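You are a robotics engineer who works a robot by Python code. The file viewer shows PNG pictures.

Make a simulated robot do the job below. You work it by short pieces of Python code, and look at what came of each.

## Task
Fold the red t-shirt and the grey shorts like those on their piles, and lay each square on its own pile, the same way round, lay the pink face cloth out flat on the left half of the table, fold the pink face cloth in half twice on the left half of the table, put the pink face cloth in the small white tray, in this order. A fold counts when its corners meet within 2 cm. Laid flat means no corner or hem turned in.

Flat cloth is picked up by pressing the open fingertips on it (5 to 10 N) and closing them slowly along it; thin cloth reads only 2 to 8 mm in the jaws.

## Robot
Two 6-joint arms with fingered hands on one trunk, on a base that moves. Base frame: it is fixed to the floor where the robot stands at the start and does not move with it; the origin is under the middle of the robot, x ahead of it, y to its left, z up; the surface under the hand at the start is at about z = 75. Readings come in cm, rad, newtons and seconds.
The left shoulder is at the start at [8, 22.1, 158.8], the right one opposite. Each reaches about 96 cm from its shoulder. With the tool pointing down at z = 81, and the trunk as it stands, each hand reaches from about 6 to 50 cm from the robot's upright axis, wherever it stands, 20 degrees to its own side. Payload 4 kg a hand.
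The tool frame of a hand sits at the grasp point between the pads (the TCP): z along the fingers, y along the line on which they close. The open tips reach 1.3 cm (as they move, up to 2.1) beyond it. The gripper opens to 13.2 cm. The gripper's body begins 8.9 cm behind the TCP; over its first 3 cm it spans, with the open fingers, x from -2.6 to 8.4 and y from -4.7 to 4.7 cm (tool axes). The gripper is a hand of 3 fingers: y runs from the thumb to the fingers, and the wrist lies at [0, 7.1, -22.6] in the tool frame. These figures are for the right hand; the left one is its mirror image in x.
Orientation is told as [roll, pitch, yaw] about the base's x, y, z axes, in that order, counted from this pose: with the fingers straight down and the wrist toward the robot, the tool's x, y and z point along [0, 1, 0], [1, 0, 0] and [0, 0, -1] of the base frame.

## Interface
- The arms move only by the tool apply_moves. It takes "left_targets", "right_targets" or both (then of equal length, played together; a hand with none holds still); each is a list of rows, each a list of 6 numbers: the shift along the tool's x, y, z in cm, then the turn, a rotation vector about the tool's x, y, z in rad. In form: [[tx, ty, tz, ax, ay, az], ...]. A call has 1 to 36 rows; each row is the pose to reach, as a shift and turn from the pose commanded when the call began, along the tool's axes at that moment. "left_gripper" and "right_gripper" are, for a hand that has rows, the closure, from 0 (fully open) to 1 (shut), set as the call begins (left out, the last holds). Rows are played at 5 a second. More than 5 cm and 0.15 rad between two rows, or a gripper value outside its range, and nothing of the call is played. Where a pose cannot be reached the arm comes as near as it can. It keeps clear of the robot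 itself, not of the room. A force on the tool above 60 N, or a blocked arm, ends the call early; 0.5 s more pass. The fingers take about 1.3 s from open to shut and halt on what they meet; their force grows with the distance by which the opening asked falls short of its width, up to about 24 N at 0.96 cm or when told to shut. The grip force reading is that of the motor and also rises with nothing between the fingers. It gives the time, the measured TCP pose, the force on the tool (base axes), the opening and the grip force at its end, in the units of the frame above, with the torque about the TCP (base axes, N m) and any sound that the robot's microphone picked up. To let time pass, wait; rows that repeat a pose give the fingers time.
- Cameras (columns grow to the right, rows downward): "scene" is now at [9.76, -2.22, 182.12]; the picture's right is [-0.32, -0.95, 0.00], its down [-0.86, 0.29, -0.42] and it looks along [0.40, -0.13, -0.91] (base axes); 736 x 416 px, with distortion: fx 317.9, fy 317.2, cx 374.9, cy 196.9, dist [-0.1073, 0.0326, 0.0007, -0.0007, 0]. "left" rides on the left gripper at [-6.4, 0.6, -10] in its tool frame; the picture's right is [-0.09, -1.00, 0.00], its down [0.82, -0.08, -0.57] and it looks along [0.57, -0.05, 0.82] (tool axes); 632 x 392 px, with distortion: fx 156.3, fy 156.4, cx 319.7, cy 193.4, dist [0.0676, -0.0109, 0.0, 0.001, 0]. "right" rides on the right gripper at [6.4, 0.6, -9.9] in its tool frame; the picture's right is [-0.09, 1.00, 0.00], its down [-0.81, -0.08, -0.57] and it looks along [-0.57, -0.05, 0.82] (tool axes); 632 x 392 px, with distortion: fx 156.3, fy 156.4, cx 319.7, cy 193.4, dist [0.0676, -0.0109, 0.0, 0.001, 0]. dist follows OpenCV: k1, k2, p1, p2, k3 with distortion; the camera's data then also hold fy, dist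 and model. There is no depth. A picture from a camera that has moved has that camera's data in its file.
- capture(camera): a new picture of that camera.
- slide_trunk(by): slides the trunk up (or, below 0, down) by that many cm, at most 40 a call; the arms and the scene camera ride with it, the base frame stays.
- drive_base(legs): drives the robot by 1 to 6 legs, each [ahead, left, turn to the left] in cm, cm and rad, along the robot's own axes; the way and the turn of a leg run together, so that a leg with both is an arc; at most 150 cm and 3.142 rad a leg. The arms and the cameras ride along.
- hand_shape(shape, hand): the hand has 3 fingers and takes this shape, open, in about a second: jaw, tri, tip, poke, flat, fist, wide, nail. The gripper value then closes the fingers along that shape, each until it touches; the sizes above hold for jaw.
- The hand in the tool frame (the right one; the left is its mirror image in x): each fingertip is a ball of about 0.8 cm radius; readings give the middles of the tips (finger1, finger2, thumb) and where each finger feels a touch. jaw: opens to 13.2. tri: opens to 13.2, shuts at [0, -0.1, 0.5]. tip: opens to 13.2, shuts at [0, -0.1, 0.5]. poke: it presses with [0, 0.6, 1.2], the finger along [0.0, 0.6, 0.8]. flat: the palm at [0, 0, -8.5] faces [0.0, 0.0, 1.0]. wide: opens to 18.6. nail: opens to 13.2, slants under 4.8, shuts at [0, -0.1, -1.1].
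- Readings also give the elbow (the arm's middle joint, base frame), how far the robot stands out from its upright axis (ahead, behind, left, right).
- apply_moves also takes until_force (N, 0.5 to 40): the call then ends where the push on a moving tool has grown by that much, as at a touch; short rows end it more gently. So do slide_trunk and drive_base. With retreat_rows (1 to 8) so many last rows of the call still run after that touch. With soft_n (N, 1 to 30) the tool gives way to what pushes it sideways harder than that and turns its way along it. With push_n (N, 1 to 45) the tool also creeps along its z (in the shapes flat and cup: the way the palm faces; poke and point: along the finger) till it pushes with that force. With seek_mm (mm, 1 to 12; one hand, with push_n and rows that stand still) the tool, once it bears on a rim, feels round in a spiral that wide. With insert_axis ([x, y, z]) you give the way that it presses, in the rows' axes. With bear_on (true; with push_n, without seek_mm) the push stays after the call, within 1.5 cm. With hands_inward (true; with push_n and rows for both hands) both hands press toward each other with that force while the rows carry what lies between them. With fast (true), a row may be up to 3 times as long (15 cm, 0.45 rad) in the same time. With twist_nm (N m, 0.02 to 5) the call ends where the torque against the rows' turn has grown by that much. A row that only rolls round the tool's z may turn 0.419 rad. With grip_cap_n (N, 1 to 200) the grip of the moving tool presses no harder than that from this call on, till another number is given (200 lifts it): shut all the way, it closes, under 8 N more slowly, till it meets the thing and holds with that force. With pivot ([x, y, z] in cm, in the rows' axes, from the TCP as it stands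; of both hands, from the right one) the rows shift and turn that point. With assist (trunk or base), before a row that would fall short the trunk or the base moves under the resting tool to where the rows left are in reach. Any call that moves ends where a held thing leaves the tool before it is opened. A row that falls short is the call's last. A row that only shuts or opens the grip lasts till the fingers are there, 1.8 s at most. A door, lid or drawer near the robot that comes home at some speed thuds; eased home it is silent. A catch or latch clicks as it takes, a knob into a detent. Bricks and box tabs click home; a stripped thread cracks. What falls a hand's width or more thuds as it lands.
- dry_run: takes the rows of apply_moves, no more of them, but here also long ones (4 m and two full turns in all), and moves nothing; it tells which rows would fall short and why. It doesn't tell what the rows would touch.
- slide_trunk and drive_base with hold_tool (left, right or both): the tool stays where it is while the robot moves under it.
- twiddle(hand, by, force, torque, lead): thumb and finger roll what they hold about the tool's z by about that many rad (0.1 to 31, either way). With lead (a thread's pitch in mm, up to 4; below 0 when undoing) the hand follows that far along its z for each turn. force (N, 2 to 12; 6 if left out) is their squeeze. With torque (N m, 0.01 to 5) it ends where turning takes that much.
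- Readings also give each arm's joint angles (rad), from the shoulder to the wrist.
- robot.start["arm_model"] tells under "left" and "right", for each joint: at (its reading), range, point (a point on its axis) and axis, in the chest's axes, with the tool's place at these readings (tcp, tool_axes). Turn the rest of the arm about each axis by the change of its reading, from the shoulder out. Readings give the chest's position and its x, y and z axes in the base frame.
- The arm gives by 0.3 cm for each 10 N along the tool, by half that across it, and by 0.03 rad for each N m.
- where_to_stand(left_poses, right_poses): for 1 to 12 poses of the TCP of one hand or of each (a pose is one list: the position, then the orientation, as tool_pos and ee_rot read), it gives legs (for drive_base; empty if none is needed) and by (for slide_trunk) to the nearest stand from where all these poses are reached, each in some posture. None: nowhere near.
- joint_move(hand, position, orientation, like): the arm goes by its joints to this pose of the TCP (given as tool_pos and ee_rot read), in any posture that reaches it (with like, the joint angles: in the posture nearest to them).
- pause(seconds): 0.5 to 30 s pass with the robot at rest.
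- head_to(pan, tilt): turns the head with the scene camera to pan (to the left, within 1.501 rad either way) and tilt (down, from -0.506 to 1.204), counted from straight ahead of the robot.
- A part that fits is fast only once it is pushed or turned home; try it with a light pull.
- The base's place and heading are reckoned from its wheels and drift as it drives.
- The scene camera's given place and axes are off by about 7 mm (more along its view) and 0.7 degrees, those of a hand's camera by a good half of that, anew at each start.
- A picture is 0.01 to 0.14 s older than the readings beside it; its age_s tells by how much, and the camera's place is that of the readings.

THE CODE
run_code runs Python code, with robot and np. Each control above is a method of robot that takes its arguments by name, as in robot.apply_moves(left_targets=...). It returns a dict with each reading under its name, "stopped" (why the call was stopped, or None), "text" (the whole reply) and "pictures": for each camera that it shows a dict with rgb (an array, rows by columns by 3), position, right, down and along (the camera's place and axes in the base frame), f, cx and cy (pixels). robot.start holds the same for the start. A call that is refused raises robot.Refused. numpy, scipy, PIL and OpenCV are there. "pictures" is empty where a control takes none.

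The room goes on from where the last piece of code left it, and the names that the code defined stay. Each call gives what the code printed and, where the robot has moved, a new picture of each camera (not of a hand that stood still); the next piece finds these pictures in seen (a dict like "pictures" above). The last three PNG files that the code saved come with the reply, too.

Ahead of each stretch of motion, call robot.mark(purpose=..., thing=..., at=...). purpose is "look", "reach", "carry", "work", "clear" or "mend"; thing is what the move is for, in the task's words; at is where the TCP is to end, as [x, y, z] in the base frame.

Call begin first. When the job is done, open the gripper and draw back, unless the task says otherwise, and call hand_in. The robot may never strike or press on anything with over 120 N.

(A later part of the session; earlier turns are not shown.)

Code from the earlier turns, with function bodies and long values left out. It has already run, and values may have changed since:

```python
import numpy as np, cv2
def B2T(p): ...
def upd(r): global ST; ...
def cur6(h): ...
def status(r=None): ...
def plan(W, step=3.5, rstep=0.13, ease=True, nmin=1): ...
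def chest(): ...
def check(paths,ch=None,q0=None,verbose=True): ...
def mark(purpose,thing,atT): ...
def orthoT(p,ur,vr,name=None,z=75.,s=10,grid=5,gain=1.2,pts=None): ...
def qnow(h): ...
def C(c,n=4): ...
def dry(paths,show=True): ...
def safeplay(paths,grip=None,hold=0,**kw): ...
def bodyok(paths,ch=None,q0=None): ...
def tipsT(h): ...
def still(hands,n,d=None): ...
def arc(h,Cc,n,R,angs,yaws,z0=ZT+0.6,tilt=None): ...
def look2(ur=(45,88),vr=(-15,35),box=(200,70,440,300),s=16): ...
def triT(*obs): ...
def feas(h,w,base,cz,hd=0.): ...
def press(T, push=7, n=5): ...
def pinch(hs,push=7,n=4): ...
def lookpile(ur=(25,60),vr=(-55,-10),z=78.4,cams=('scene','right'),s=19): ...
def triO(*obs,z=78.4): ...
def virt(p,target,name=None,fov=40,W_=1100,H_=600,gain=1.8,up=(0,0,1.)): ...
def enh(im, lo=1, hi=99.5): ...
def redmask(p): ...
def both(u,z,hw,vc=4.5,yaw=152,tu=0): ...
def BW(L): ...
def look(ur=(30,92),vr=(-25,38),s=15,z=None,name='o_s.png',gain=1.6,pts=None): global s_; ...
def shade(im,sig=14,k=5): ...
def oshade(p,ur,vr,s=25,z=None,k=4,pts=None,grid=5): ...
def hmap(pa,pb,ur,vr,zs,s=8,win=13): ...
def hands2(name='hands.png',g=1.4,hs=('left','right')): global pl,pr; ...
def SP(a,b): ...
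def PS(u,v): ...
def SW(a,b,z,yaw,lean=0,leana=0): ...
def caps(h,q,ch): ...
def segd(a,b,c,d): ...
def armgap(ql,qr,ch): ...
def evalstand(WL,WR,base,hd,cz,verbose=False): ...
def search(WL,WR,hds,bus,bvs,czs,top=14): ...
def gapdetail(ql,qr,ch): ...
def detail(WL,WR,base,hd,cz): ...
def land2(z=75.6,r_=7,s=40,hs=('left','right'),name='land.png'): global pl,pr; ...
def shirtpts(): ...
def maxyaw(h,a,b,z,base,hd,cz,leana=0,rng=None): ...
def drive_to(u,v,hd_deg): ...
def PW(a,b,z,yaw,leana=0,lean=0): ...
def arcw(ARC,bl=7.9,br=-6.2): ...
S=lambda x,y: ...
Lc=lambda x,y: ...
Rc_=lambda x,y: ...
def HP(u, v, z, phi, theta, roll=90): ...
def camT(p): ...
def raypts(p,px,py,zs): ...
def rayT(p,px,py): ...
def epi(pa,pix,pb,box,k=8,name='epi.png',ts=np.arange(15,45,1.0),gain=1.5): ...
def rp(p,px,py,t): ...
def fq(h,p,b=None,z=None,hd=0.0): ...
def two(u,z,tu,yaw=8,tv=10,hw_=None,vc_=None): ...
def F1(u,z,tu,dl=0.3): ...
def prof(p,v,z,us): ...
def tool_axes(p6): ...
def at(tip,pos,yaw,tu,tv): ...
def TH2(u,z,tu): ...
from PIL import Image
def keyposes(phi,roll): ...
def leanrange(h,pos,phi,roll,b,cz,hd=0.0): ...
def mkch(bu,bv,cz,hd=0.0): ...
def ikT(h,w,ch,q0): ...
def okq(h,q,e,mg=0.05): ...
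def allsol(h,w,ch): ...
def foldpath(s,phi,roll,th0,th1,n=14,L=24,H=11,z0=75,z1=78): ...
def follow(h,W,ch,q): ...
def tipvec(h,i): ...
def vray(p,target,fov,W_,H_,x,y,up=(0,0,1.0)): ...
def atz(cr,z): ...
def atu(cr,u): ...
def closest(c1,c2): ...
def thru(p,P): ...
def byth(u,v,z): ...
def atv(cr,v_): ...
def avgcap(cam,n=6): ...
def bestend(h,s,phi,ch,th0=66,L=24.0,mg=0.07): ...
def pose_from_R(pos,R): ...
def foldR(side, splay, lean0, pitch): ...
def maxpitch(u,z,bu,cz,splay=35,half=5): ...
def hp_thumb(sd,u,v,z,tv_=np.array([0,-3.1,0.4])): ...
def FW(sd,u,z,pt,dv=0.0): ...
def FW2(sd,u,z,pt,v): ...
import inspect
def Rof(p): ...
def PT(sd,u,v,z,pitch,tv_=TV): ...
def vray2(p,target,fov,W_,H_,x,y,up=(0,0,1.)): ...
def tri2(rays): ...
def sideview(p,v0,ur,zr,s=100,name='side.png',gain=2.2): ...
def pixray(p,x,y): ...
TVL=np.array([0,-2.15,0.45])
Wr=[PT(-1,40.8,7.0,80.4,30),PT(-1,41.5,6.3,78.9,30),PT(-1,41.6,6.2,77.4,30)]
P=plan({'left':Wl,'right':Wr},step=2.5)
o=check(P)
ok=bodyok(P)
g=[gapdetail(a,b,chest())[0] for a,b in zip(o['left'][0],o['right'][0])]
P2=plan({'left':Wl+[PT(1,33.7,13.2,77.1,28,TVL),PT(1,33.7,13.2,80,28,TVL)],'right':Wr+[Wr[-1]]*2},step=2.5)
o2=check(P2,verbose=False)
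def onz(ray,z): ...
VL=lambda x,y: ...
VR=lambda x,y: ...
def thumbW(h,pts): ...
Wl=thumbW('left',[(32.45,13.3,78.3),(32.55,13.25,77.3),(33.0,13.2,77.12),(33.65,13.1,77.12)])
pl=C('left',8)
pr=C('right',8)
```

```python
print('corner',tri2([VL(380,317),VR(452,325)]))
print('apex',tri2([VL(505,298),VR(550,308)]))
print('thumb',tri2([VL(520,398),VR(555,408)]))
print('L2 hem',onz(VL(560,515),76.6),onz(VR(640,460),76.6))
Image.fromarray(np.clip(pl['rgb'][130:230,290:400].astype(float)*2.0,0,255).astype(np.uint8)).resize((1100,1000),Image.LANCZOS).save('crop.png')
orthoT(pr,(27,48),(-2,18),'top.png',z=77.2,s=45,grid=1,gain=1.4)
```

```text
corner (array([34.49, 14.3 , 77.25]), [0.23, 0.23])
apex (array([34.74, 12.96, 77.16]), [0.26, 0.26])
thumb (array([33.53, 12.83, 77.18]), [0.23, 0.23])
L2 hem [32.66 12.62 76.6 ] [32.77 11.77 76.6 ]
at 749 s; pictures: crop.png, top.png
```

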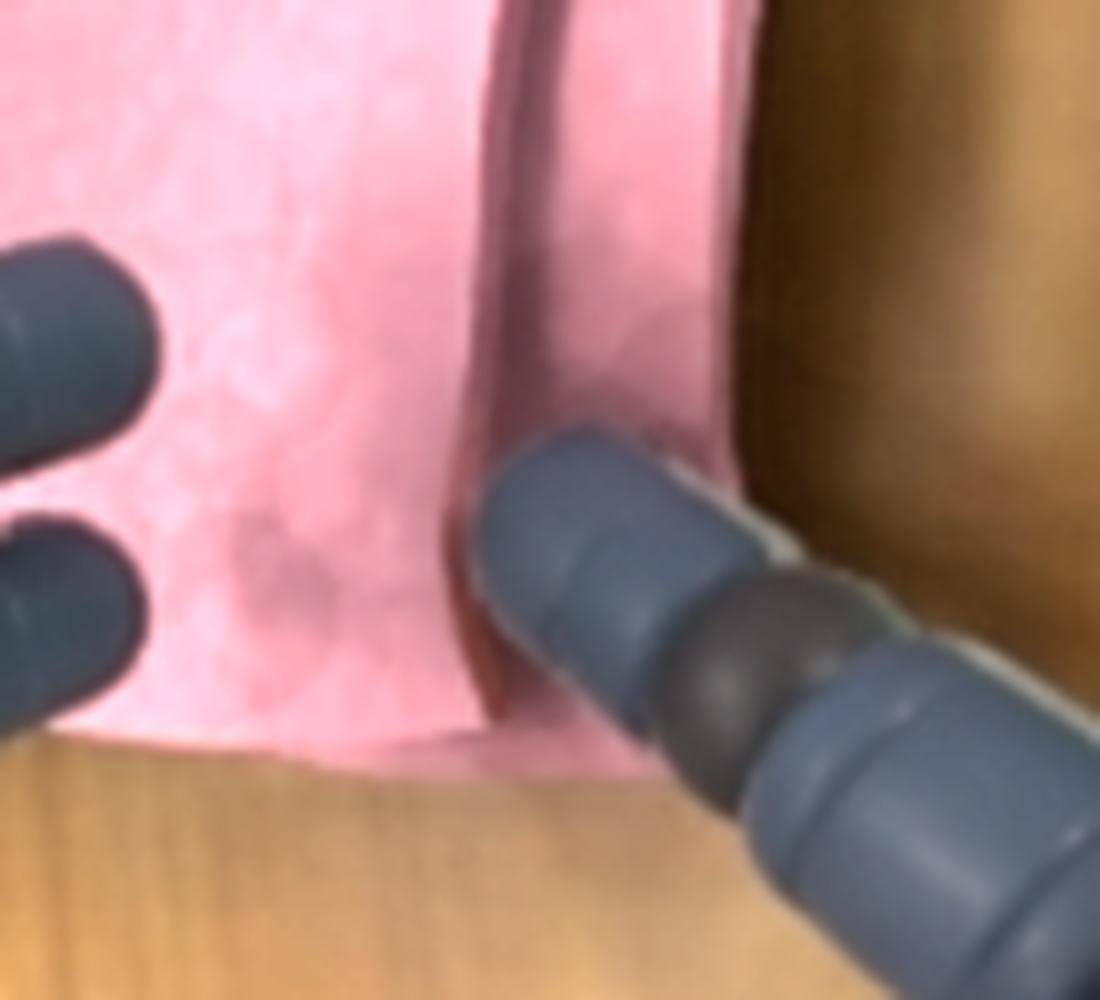

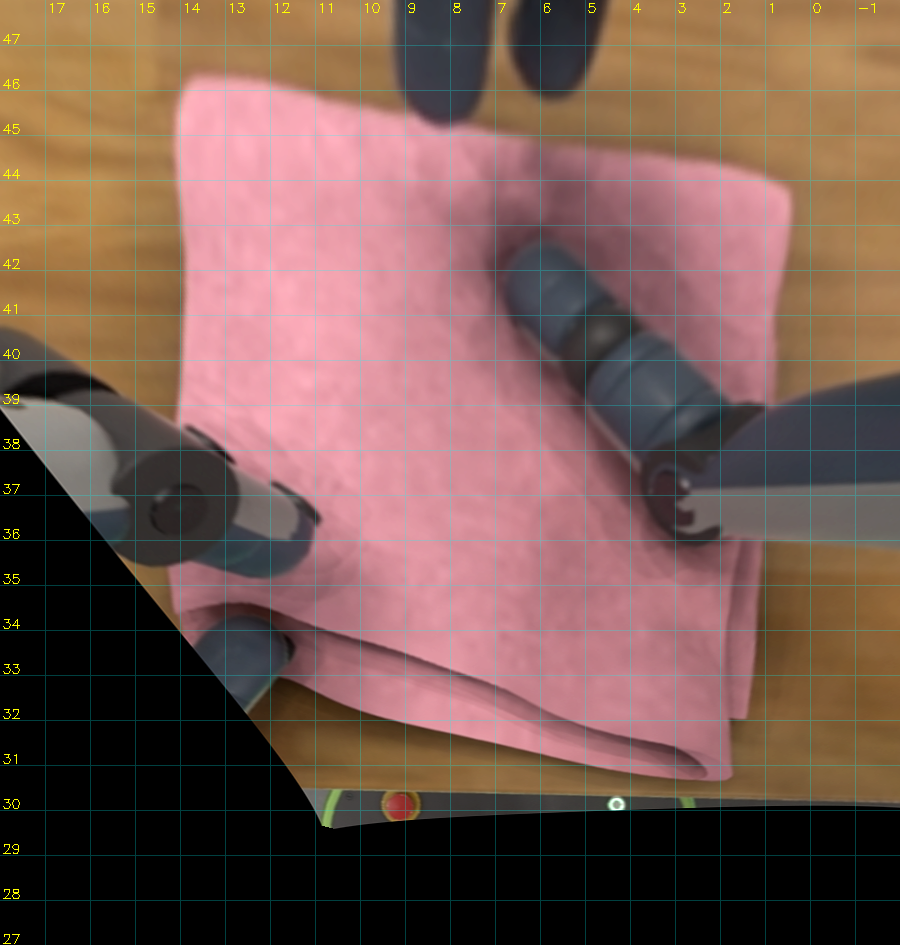

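```python
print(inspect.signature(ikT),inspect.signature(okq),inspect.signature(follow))
rh=[25.9,2.2,80.5,35.1,54.7,38.4]
for yaw in (-30,-20,-10,0,10,20):
  row=[]
  for tu,tv in ((0,0),(0,-10),(6,0),(6,-10)):
    Wl=thumbW('left',[(32.4,13.3,77.3),(32.0,13.3,80)])+[[34.9,12.5,81,yaw,tu,tv],[34.9,12.5,78.2,yaw,tu,tv],[33.5,13.5,81,yaw,tu,tv]]
    P=plan({'left':Wl})
    o=check(P,verbose=False); Q,e=o['left']
    row.append((round(float(np.max(e)),2),round(float(np.abs(Q[:,4]).max()),2)))
  print(yaw,row)
check(P)
```

```text
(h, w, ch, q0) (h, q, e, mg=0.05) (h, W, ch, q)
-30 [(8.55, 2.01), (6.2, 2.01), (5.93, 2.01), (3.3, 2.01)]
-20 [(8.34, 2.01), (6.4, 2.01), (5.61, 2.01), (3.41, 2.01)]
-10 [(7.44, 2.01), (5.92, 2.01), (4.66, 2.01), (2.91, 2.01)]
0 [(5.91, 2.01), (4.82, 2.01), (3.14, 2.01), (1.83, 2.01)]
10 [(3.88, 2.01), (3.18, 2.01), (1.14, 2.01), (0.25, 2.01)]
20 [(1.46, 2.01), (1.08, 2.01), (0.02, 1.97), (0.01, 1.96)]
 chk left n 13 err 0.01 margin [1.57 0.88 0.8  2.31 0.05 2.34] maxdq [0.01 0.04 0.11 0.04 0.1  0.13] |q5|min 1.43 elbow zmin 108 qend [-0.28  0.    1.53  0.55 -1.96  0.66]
at 749 s; pictures: none, as the robot has not moved
```

```python
def tryp(h,w,ch,q0):
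    q,e=ikT(h,w,ch,q0)[:2]
    return round(float(e),2),np.round(q,2)
ql,qr=qnow('left'),qnow('right')
for bu,cz in ((-7.1,152),(-7.1,156),(-12,146),(-14,146),(-16,146)):
    ch=mkch(bu,8.1,cz,0)
    print(bu,cz)
    for w in ([34.9,12.5,78.2,-10,0,0],[33.5,13.5,81,-10,0,0],[33.5,13.5,81,-10,8,0]):
        print('   L',tryp('left',w,ch,ql))
    for w in ([25.9,2.2,80.5,35.1,54.7,38.4],FW2(-1,27,82,12,1.5)):
        print('   R',tryp('right',w,ch,qr))
    print('   Lclamp',tryp('left',hp_thumb(1,28.5,13,73),ch,ql))
```

```text
-7.1 152
   L (0.0, array([-0.43,  0.32,  0.84,  0.17, -1.84,  0.25]))
   L (0.0, array([-0.43,  0.22,  1.09,  0.18, -1.98,  0.26]))
   L (0.0, array([-0.46,  0.12,  1.24,  0.14, -1.9 ,  0.3 ]))
   R (0.0, array([-0.5 , -0.51,  1.51,  0.1 , -0.54, -0.18]))
   R (0.01, array([-0.32, -0.48,  1.64,  0.24, -0.92, -0.38]))
   Lclamp (0.02, array([-0.5 , -0.34,  1.24,  0.13, -0.44, -0.22]))
-7.1 156
   L (0.0, array([-0.43,  0.47,  0.45,  0.17, -1.6 ,  0.2 ]))
   L (0.01, array([-0.43,  0.28,  0.86,  0.17, -1.83,  0.24]))
   L (0.0, array([-0.46,  0.17,  1.04,  0.13, -1.76,  0.28]))
   R (0.0, array([-0.5 , -0.43,  1.32,  0.12, -0.43, -0.21]))
   R (0.02, array([-0.32, -0.42,  1.47,  0.27, -0.81, -0.42]))
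   Lclamp (0.0, array([-0.5 , -0.24,  1.  ,  0.18, -0.3 , -0.27]))
-12 146
   L (0.0, array([-0.39,  0.39,  0.93,  0.15, -2.01,  0.23]))
   L (5.07, array([-0.38,  0.3 ,  1.15,  0.16, -2.01,  0.25]))
   L (2.09, array([-0.41,  0.2 ,  1.3 ,  0.12, -2.01,  0.27]))
   R (0.0, array([-0.36, -0.49,  1.71,  0.17, -0.77, -0.35]))
   R (0.0, array([-0.25, -0.43,  1.8 ,  0.23, -1.14, -0.41]))
   Lclamp (0.02, array([-0.38, -0.35,  1.47,  0.17, -0.67, -0.34]))
-14 146
   L (0.0, array([-0.38,  0.46,  0.82,  0.14, -1.96,  0.21]))
   L (3.96, array([-0.37,  0.36,  1.06,  0.14, -2.01,  0.22]))
   L (1.37, array([-0.39,  0.26,  1.23,  0.11, -2.01,  0.25]))
   R (0.01, array([-0.32, -0.45,  1.68,  0.18, -0.8 , -0.39]))
   R (0.0, array([-0.23, -0.38,  1.77,  0.24, -1.16, -0.43]))
   Lclamp (0.01, array([-0.35, -0.3 ,  1.44,  0.19, -0.69, -0.38]))
-16 146
   L (0.0, array([-0.36,  0.55,  0.66,  0.13, -1.91,  0.19]))
   L (2.57, array([-0.35,  0.43,  0.96,  0.13, -2.01,  0.2 ]))
   L (0.47, array([-0.38,  0.32,  1.14,  0.1 , -2.01,  0.23]))
   R (0.01, array([-0.29, -0.4 ,  1.65,  0.2 , -0.82, -0.43]))
   R (0.0, array([-0.21, -0.33,  1.74,  0.24, -1.18, -0.44]))
   Lclamp (0.01, array([-0.32, -0.25,  1.4 ,  0.2 , -0.71, -0.42]))
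at 749 s; pictures: none, as the robot has not moved
```

```python
Wl=thumbW('left',[(33.0,13.2,77.12),(32.4,13.3,77.15),(32.05,13.35,77.9),(32.0,13.35,79)])
Wr=thumbW('right',[(41.49,6.29,77.44),(41.49,6.29,77.44),(41.49,6.29,78.0),(41.4,6.2,79)])
mark('mend','pink face cloth',np.array(Wl[-1][:3])+[0,0,7.5])
r=safeplay(plan({'left':Wl,'right':Wr},step=0.6))
r=upd(robot.slide_trunk(by=7.5)); status()
pl=C('left',8); pr=C('right',8)
print(B2T(pl['position']),B2T(pr['position']))
orthoT(pl,(27,48),(-2,18),'top.png',z=77.2,s=45,grid=1,gain=1.4)
orthoT(pr,(27,48),(-2,18),'top2.png',z=77.2,s=45,grid=1,gain=1.4)
```

```text
t 752.8 stopped None base [-7.1  8.1] -0.288 chest z 153.69
  left [ 33.3  13.1  88.1 -25.1  30.8 -33.4] F [-0.4  0.1  0.2] w 2.44 gf 0.2 q [-0.26 -0.27  1.73  0.28 -1.48 -0.31]
  right [42.6  6.4 88.1 24.3 29.  33.1] F [-0.1 -0.3  0.4] w 1.94 gf 0.0 q [-0.27  0.    1.46  0.29 -1.52 -0.29]
[25.92 13.24 97.39] [34.78  6.57 97.3 ]
at 753 s; pictures: scene, right, left, top.png, top2.png
```

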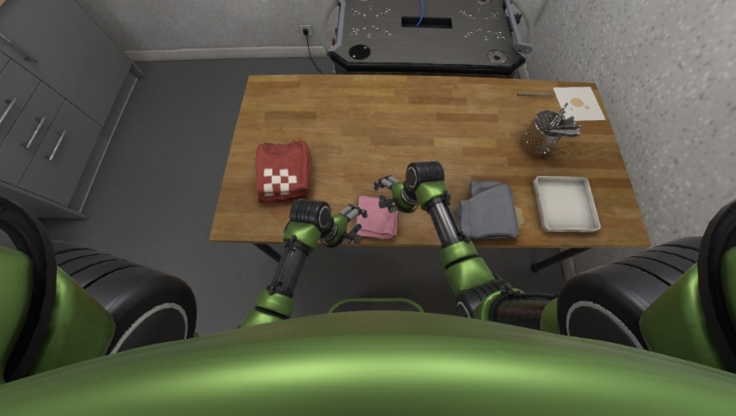

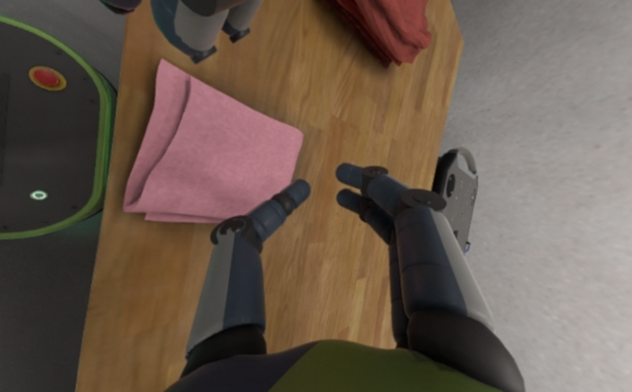

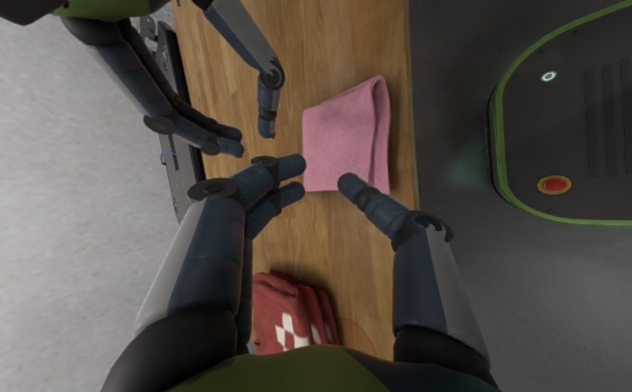

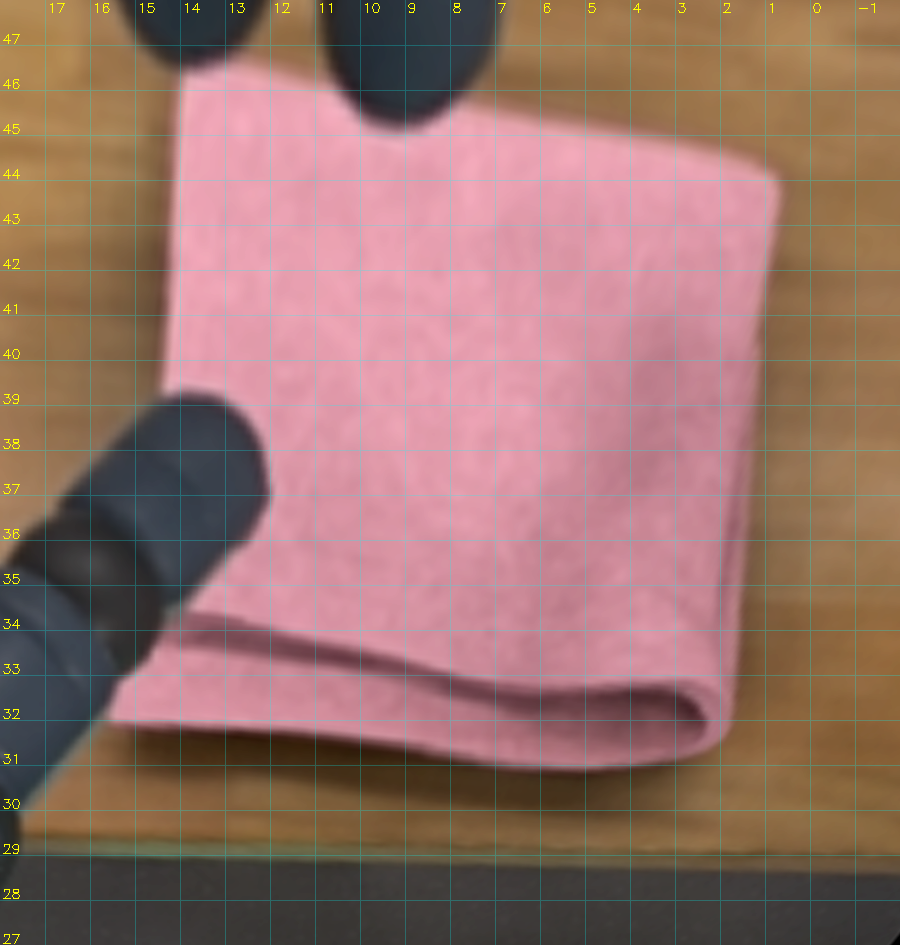

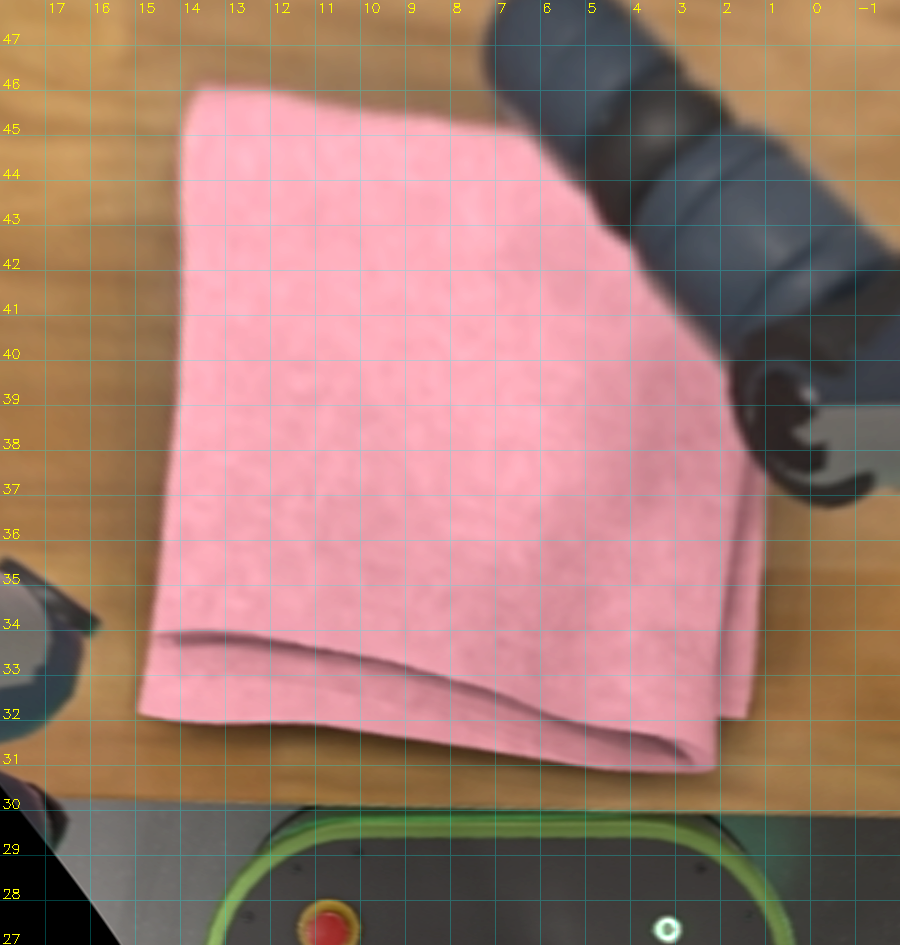

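```python
Wl=[[34.3,13.2,84.5,-14,14,-15],[35.0,12.75,80.6,-6,0,0]]
Wr=[FW2(-1,34,86,18,2.5),FW2(-1,26.3,81,4,1.5)]
P=plan({'left':Wl,'right':Wr})
o=check(P); ok=bodyok(P); g=[gapdetail(a,b,chest())[0] for a,b in zip(o['left'][0],o['right'][0])]; print(ok,g)
if ok and min(x[0] for x in g)>3.3:
    mark('mend','pink face cloth',Wl[-1][:3])
    r=safeplay(P,grip={'left':0.77}); status(); print(tipsT('left'))
    pl=C('left',8); pr=C('right',8)
    print(B2T(pl['position']),B2T(pr['position']))
    virt(pl,[34.5,13,77.5],'vl.png',fov=50,W_=1000,H_=800,gain=1.7,up=(1,0,0))
    virt(pr,[34.5,11.5,78],'vr.png',fov=40,W_=1300,H_=700,gain=1.8)
```

```text
chk left n 9 err 0.00 margin [1.44 0.9  0.85 2.6  0.11 2.68] maxdq [0.02 0.09 0.15 0.02 0.09 0.09] |q5|min 1.48 elbow zmin 116 qend [-0.42  0.27  0.95  0.21 -1.89  0.32]
 chk right n 9 err 0.00 margin [1.46 0.65 0.9  2.58 0.49 2.59] maxdq [0.06 0.08 0.06 0.02 0.18 0.04] |q5|min 0.62 elbow zmin 116 qend [-0.41 -0.5   1.51  0.2  -0.62 -0.33]
True [(4.8, 'fing', 'cam'), (5.1, 'fing', 'cam'), (3.2, 'cam', 'cam'), (2.0, 'cam', 'cam'), (2.6, 'cam', 'cam'), (4.7, 'cam', 'cam'), (4.9, 'cam', 'fing'), (6.1, 'cam', 'fing'), (7.6, 'cam', 'fing'), (8.2, 'cam', 'fing')]
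at 753 s; pictures: none, as the robot has not moved
```

```python
Wr=[FW2(-1,36,85,14,-0.5),FW2(-1,26.3,81,4,1.5)]
P=plan({'left':Wl,'right':Wr})
o=check(P); ok=bodyok(P); g=[gapdetail(a,b,chest())[0] for a,b in zip(o['left'][0],o['right'][0])]; print(ok,g)
if ok and min(x[0] for x in g)>3.3:
    mark('mend','pink face cloth',Wl[-1][:3])
    r=safeplay(P,grip={'left':0.77}); status(); print(tipsT('left'))
    pl=C('left',8); pr=C('right',8)
    print(B2T(pl['position']),B2T(pr['position']))
    virt(pl,[34.5,13,77.5],'vl.png',fov=50,W_=1000,H_=800,gain=1.7,up=(1,0,0))
    virt(pr,[34.5,11.5,78],'vr.png',fov=40,W_=1300,H_=700,gain=1.8)
```

```text
chk left n 9 err 0.00 margin [1.44 0.9  0.85 2.6  0.1  2.68] maxdq [0.02 0.09 0.15 0.02 0.09 0.09] |q5|min 1.48 elbow zmin 116 qend [-0.42  0.27  0.95  0.21 -1.89  0.32]
 chk right n 9 err 0.01 margin [1.46 0.65 0.97 2.58 0.51 2.44] maxdq [0.11 0.08 0.05 0.04 0.15 0.11] |q5|min 0.62 elbow zmin 116 qend [-0.41 -0.5   1.51  0.2  -0.62 -0.33]
True [(4.8, 'fing', 'cam'), (5.7, 'fing', 'cam'), (5.2, 'cam', 'cam'), (5.1, 'cam', 'cam'), (5.6, 'cam', 'cam'), (6.6, 'cam', 'cam'), (7.0, 'cam', 'fing'), (7.1, 'cam', 'fing'), (7.8, 'cam', 'fing'), (8.2, 'cam', 'fing')]
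t 755.2 stopped None base [-7.1  8.1] -0.288 chest z 153.56
  left [34.9 12.8 80.6 -6.4 -0.1 -0.1] F [-0.  -0.3 -0.2] w 3.01 gf 0.0 q [-0.42  0.27  0.95  0.21 -1.89  0.31]
  right [26.3  1.5 80.8 33.7 51.4 38.2] F [0.3 0.7 0.2] w 1.94 gf 0.0 q [-0.39 -0.49  1.49  0.23 -0.61 -0.37]
[[37.07 11.32 80.08]
 [37.39 13.76 79.93]
 [32.47 13.12 80.17]]
[34.78  6.56 90.63] [14.94  1.28 85.83]
at 755 s; pictures: scene, right, left, vl.png, vr.png
```

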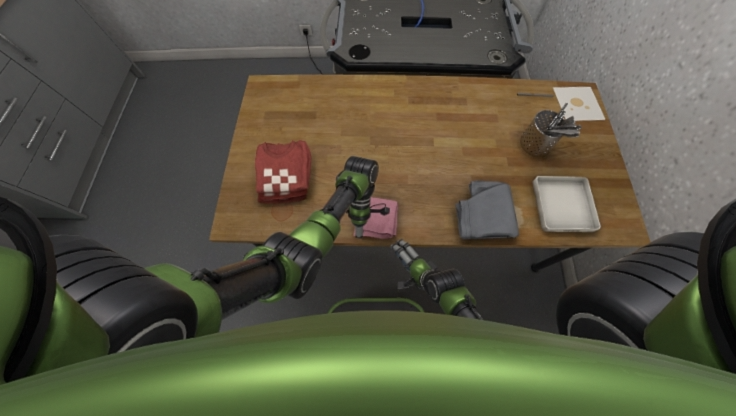

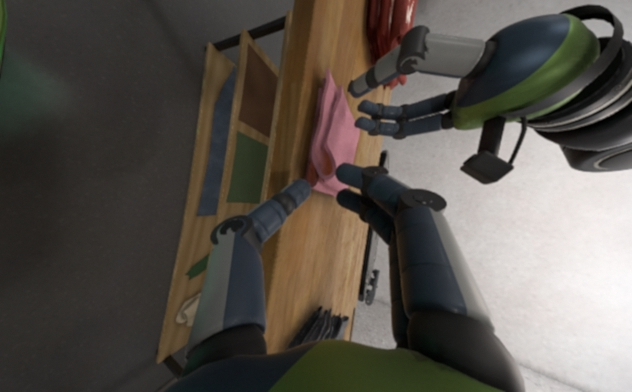

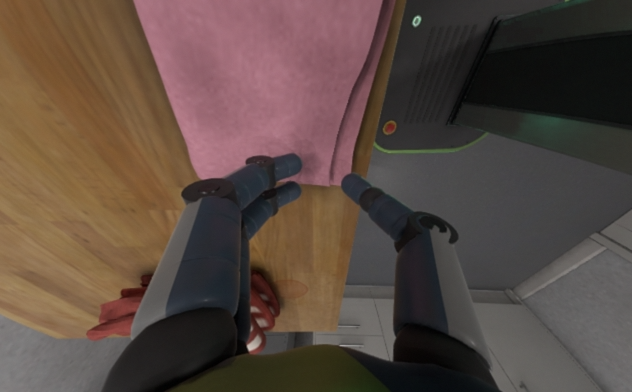

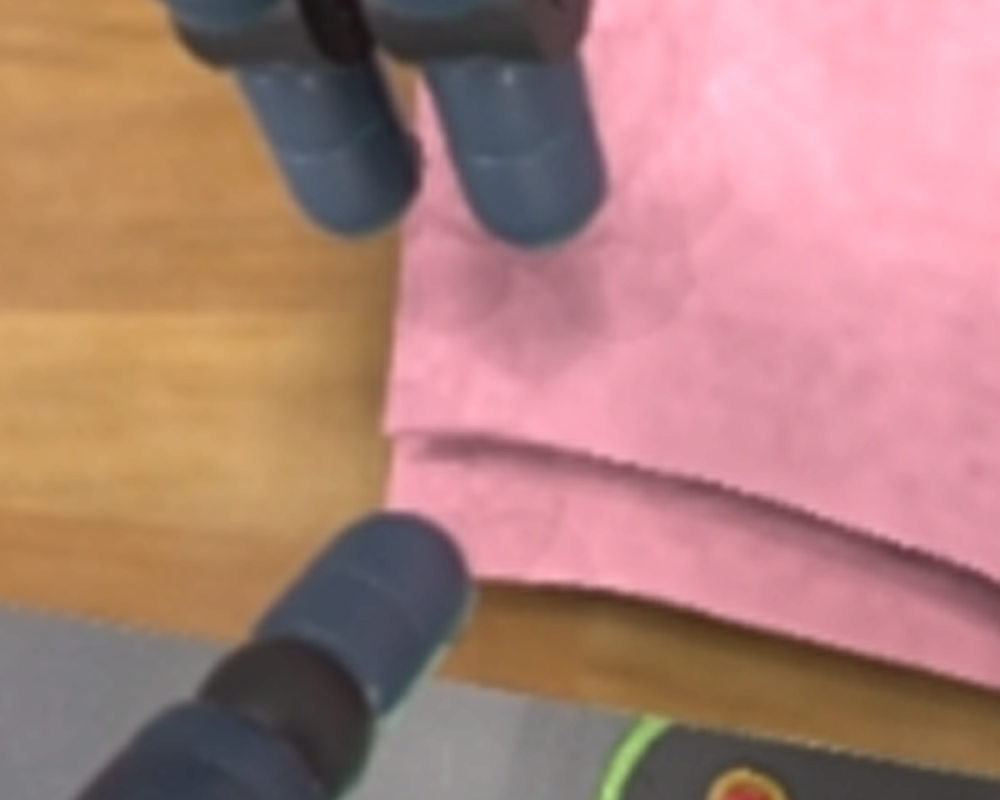

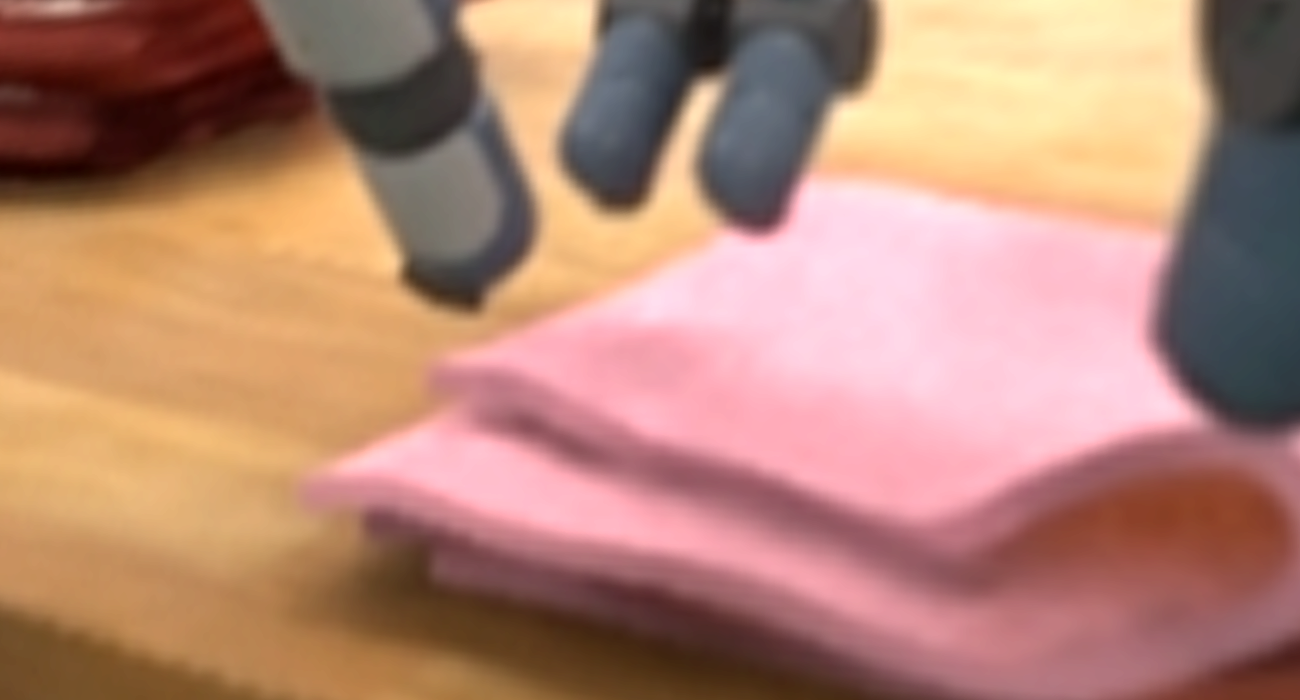

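```python
Wl=thumbW('left',[(32.5,13.0,78.0)])
mark('mend','pink face cloth',Wl[-1][:3])
r=safeplay(plan({'left':Wl},step=0.8),until_force=4); status(); print(tipsT('left'))
def views(tl=[34.5,13,77.5],tr=[34.5,12,78]):
    global pl,pr,VL,VR
    pl=C('left',8); pr=C('right',8)
    virt(pl,tl,'vl.png',fov=50,W_=1000,H_=800,gain=1.7,up=(1,0,0))
    virt(pr,tr,'vr.png',fov=34,W_=1300,H_=800,gain=1.8)
    VL=lambda x,y: vray2(pl,tl,50,1000,800,x,y,(1,0,0))
    VR=lambda x,y: vray2(pr,tr,34,1300,800,x,y)
views()
```

```text
t 756.5 stopped None base [-7.1  8.1] -0.288 chest z 153.56
  left [35.  12.6 78.7 -6.4 -0.1 -0.1] F [-0.4  0.5  0.6] w 3.01 gf 0.1 q [-0.43  0.32  0.81  0.21 -1.8   0.29]
  right [26.3  1.4 80.7 33.8 51.3 38.3] F [ 0.3 -0.6  0.2] w 1.94 gf 0.0 q [-0.4  -0.49  1.49  0.23 -0.61 -0.37]
[[37.2  11.12 78.2 ]
 [37.52 13.56 78.05]
 [32.6  12.92 78.29]]
at 757 s; pictures: scene, left, vl.png, vr.png
```

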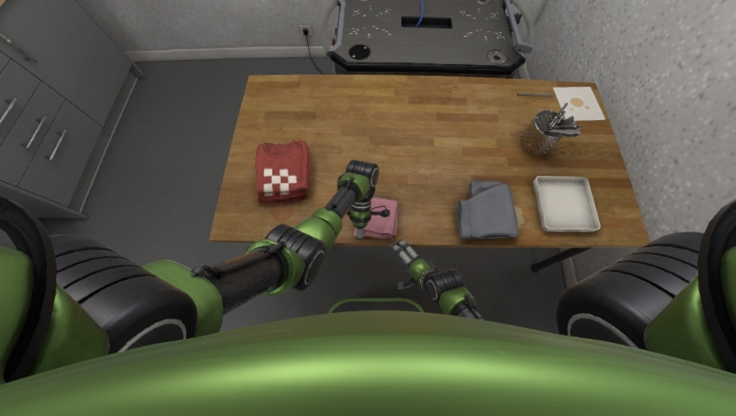

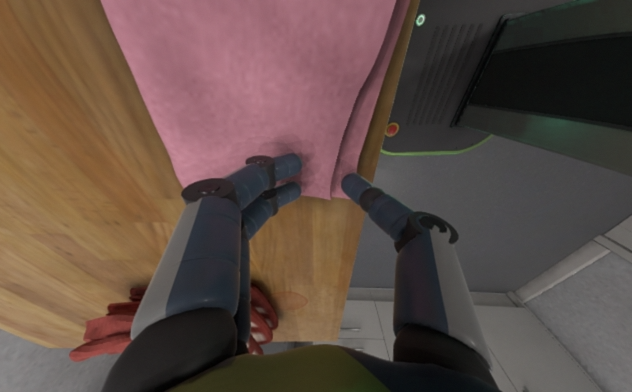

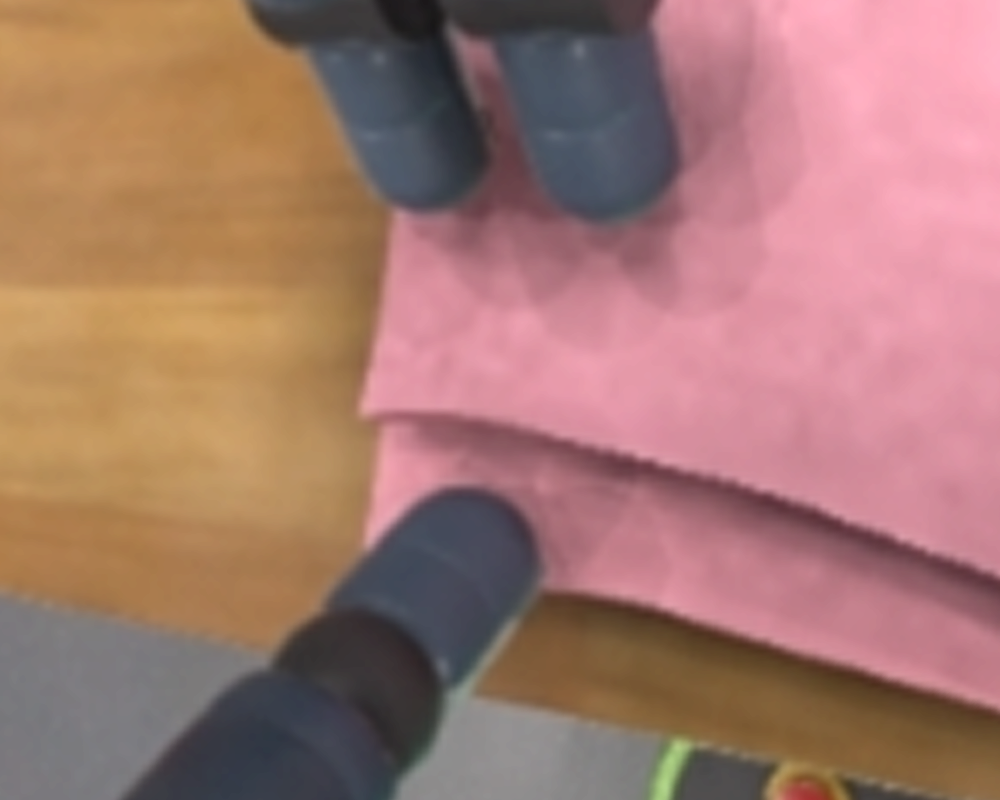

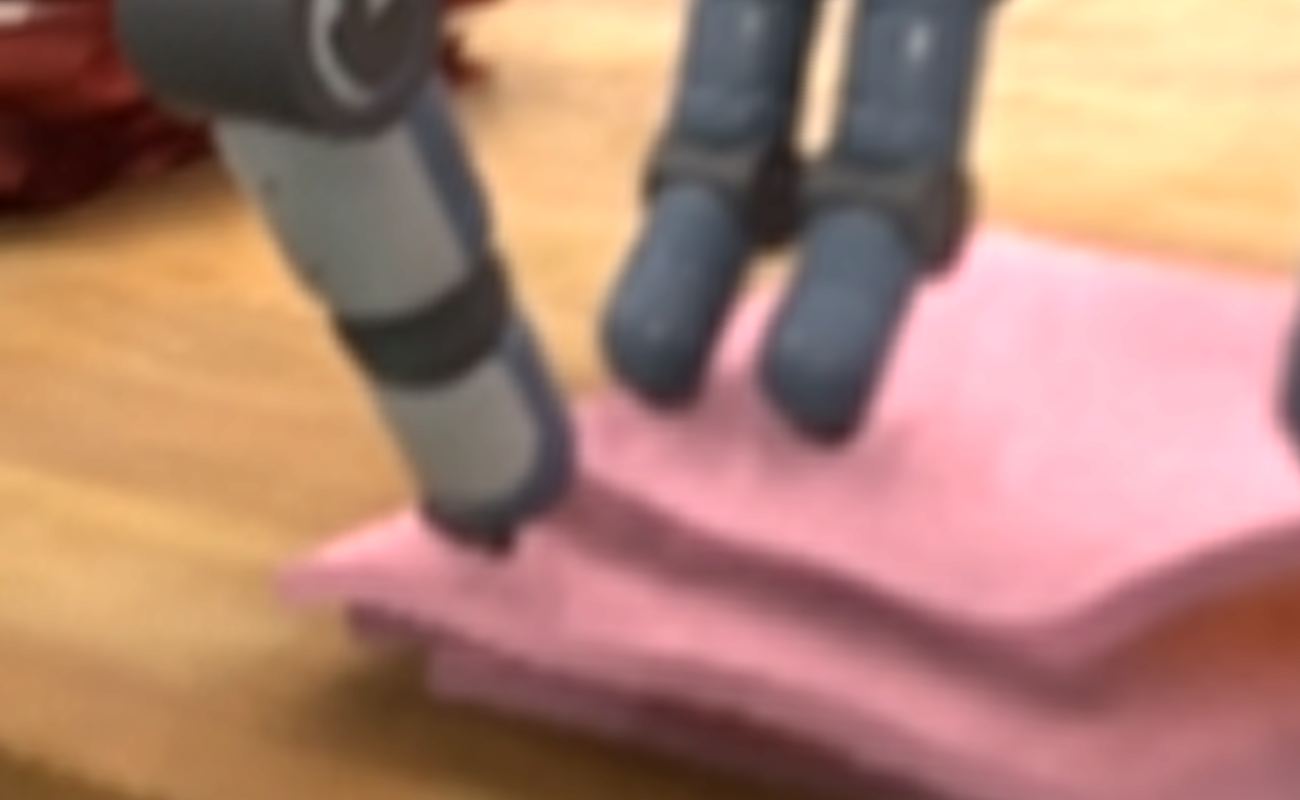

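```python
print('before',onz(VL(360,415),78.2))
p=np.array(cur6('left')); p[2]-=0.55; p[0]-=0.1
r=upd(robot.apply_moves(left_targets=[[0,-0.05,0.25,0,0,0],[0,-0.1,0.5,0,0,0]])); status(); print(tipsT('left'))
views()
```

```text
before [34.31 14.57 78.2 ]
t 757.3 stopped None base [-7.1  8.1] -0.288 chest z 153.57
  left [34.8 12.5 78.1 -6.4 -0.  -0.1] F [-0.4 -0.   0.5] w 3.02 gf 0.1 q [-0.43  0.32  0.79  0.21 -1.78  0.29]
  right [26.3  1.4 80.7 33.8 51.3 38.3] F [-0.8  0.3  0.7] w 1.94 gf 0.1 q [-0.4  -0.49  1.49  0.23 -0.61 -0.37]
[[36.96 11.05 77.6 ]
 [37.28 13.49 77.46]
 [32.36 12.85 77.69]]
at 757 s; pictures: scene, left, vl.png, vr.png
```

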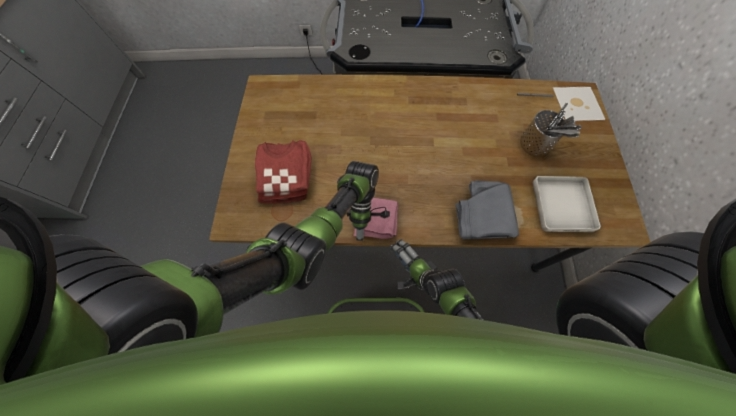

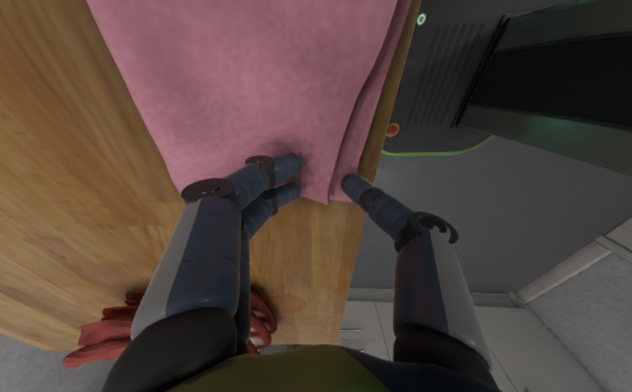

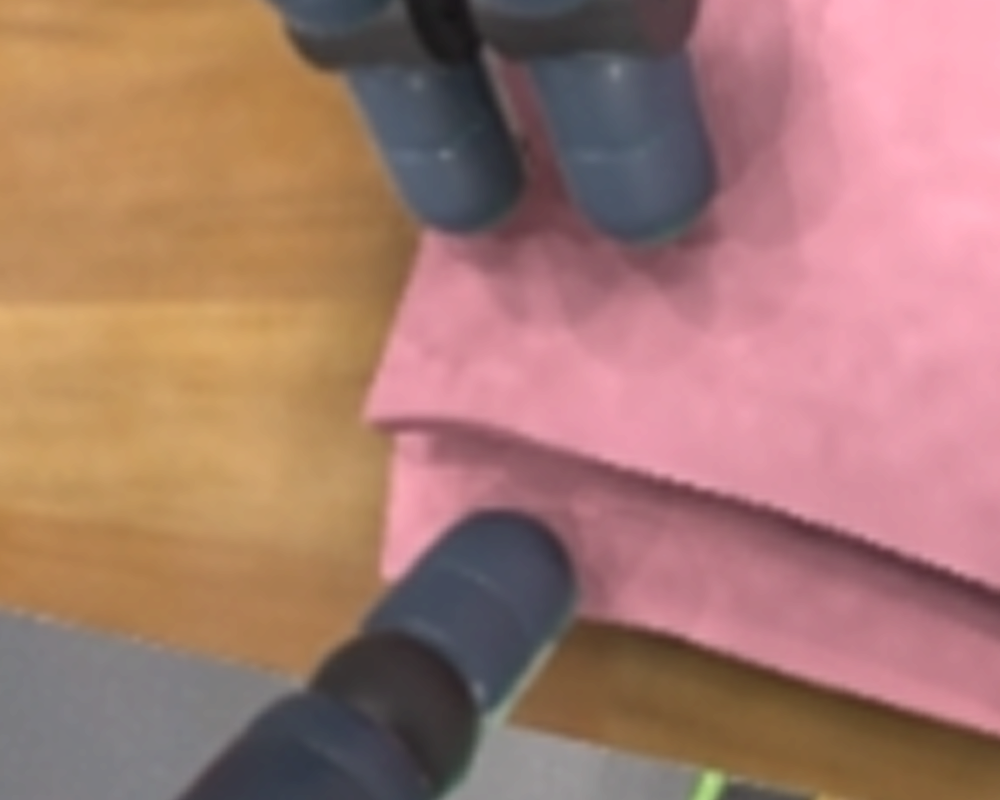

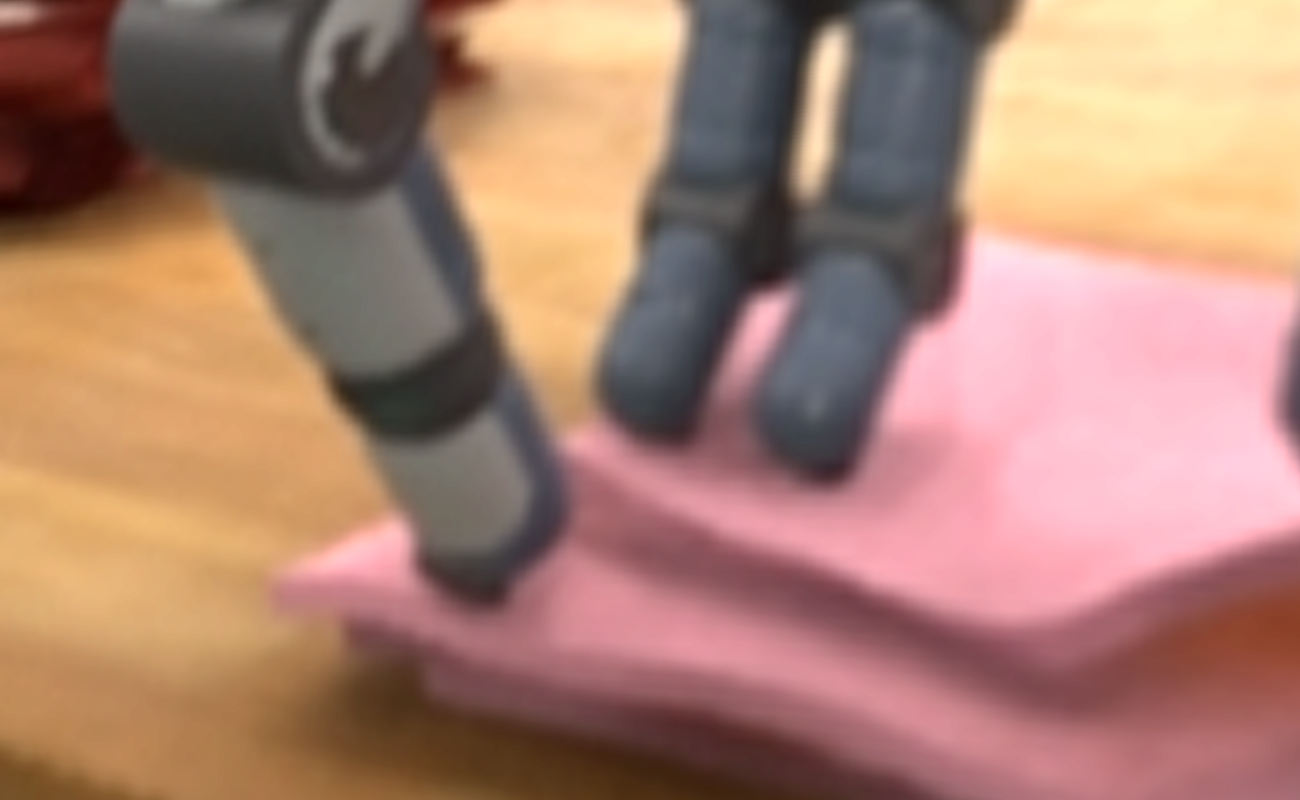

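```python
print('thumb',tri2([VL(500,585),VR(492,500)]))
hemR=[(568,455),(610,480),(660,505),(720,527),(800,552),(880,585)]
hemL=np.array([(363,418),(400,418),(450,418),(500,428),(560,447),(640,470),(740,497),(850,535)],float)
ts=np.linspace(0,len(hemL)-1,200)
cand=[VL(np.interp(t,range(len(hemL)),hemL[:,0]),np.interp(t,range(len(hemL)),hemL[:,1])) for t in ts]
for xy in hemR:
    res=[tri2([c,VR(*xy)]) for c in cand]; i=int(np.argmin([x[1][0] for x in res])); print(xy,np.round(res[i][0],2),res[i][1])
print('L2',tri2([VL(383,580),VR(272,580)]))
```

```text
thumb (array([32.37, 12.86, 77.47]), [0.14, 0.14])
(568, 455) [34.09 12.82 77.33] [0.0, 0.0]
(610, 480) [33.92 12.19 77.21] [0.01, 0.01]
(660, 505) [33.74 11.46 77.11] [0.0, 0.0]
(720, 527) [33.57 10.66 77.08] [0.0, 0.0]
(800, 552) [33.31  9.6  77.1 ] [0.0, 0.0]
(880, 585) [33.22  8.89 77.  ] [0.21, 0.21]
L2 (array([31.96, 15.56, 76.17]), [0.17, 0.17])
at 757 s; pictures: none, as the robot has not moved
```

```python
r=upd(robot.apply_moves(left_targets=[[0,0.25,-0.05,0,0,0],[0,0.46,-0.12,0,0,0]],left_gripper=0.84,grip_cap_n=6))
print(tipsT('left'))
r=upd(robot.apply_moves(left_targets=[[0,0.25,-0.15,0,0,0],[0,0.46,-0.28,0,0,0]],left_gripper=0.91))
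status(); print(tipsT('left'))
views([35.5,13,77.5],[35.5,12,78])
```

```text
[[36.58 11.1  77.82]
 [36.83 13.53 77.88]
 [33.73 12.66 77.97]]
t 759.3 stopped None base [-7.1  8.1] -0.288 chest z 153.56
  left [35.7 12.5 78.5 -6.4 -0.1 -0.2] F [ 0.5 -0.1 -0.4] w 1.09 gf 3.7 q [-0.42  0.35  0.76  0.2  -1.78  0.28]
  right [26.3  1.4 80.7 33.8 51.3 38.3] F [ 0.2  0.4 -0.2] w 1.94 gf 0.0 q [-0.4  -0.49  1.49  0.23 -0.61 -0.37]
[[36.57 11.17 78.  ]
 [36.78 13.61 77.98]
 [34.73 12.62 78.31]]
at 759 s; pictures: scene, left, vl.png, vr.png
```

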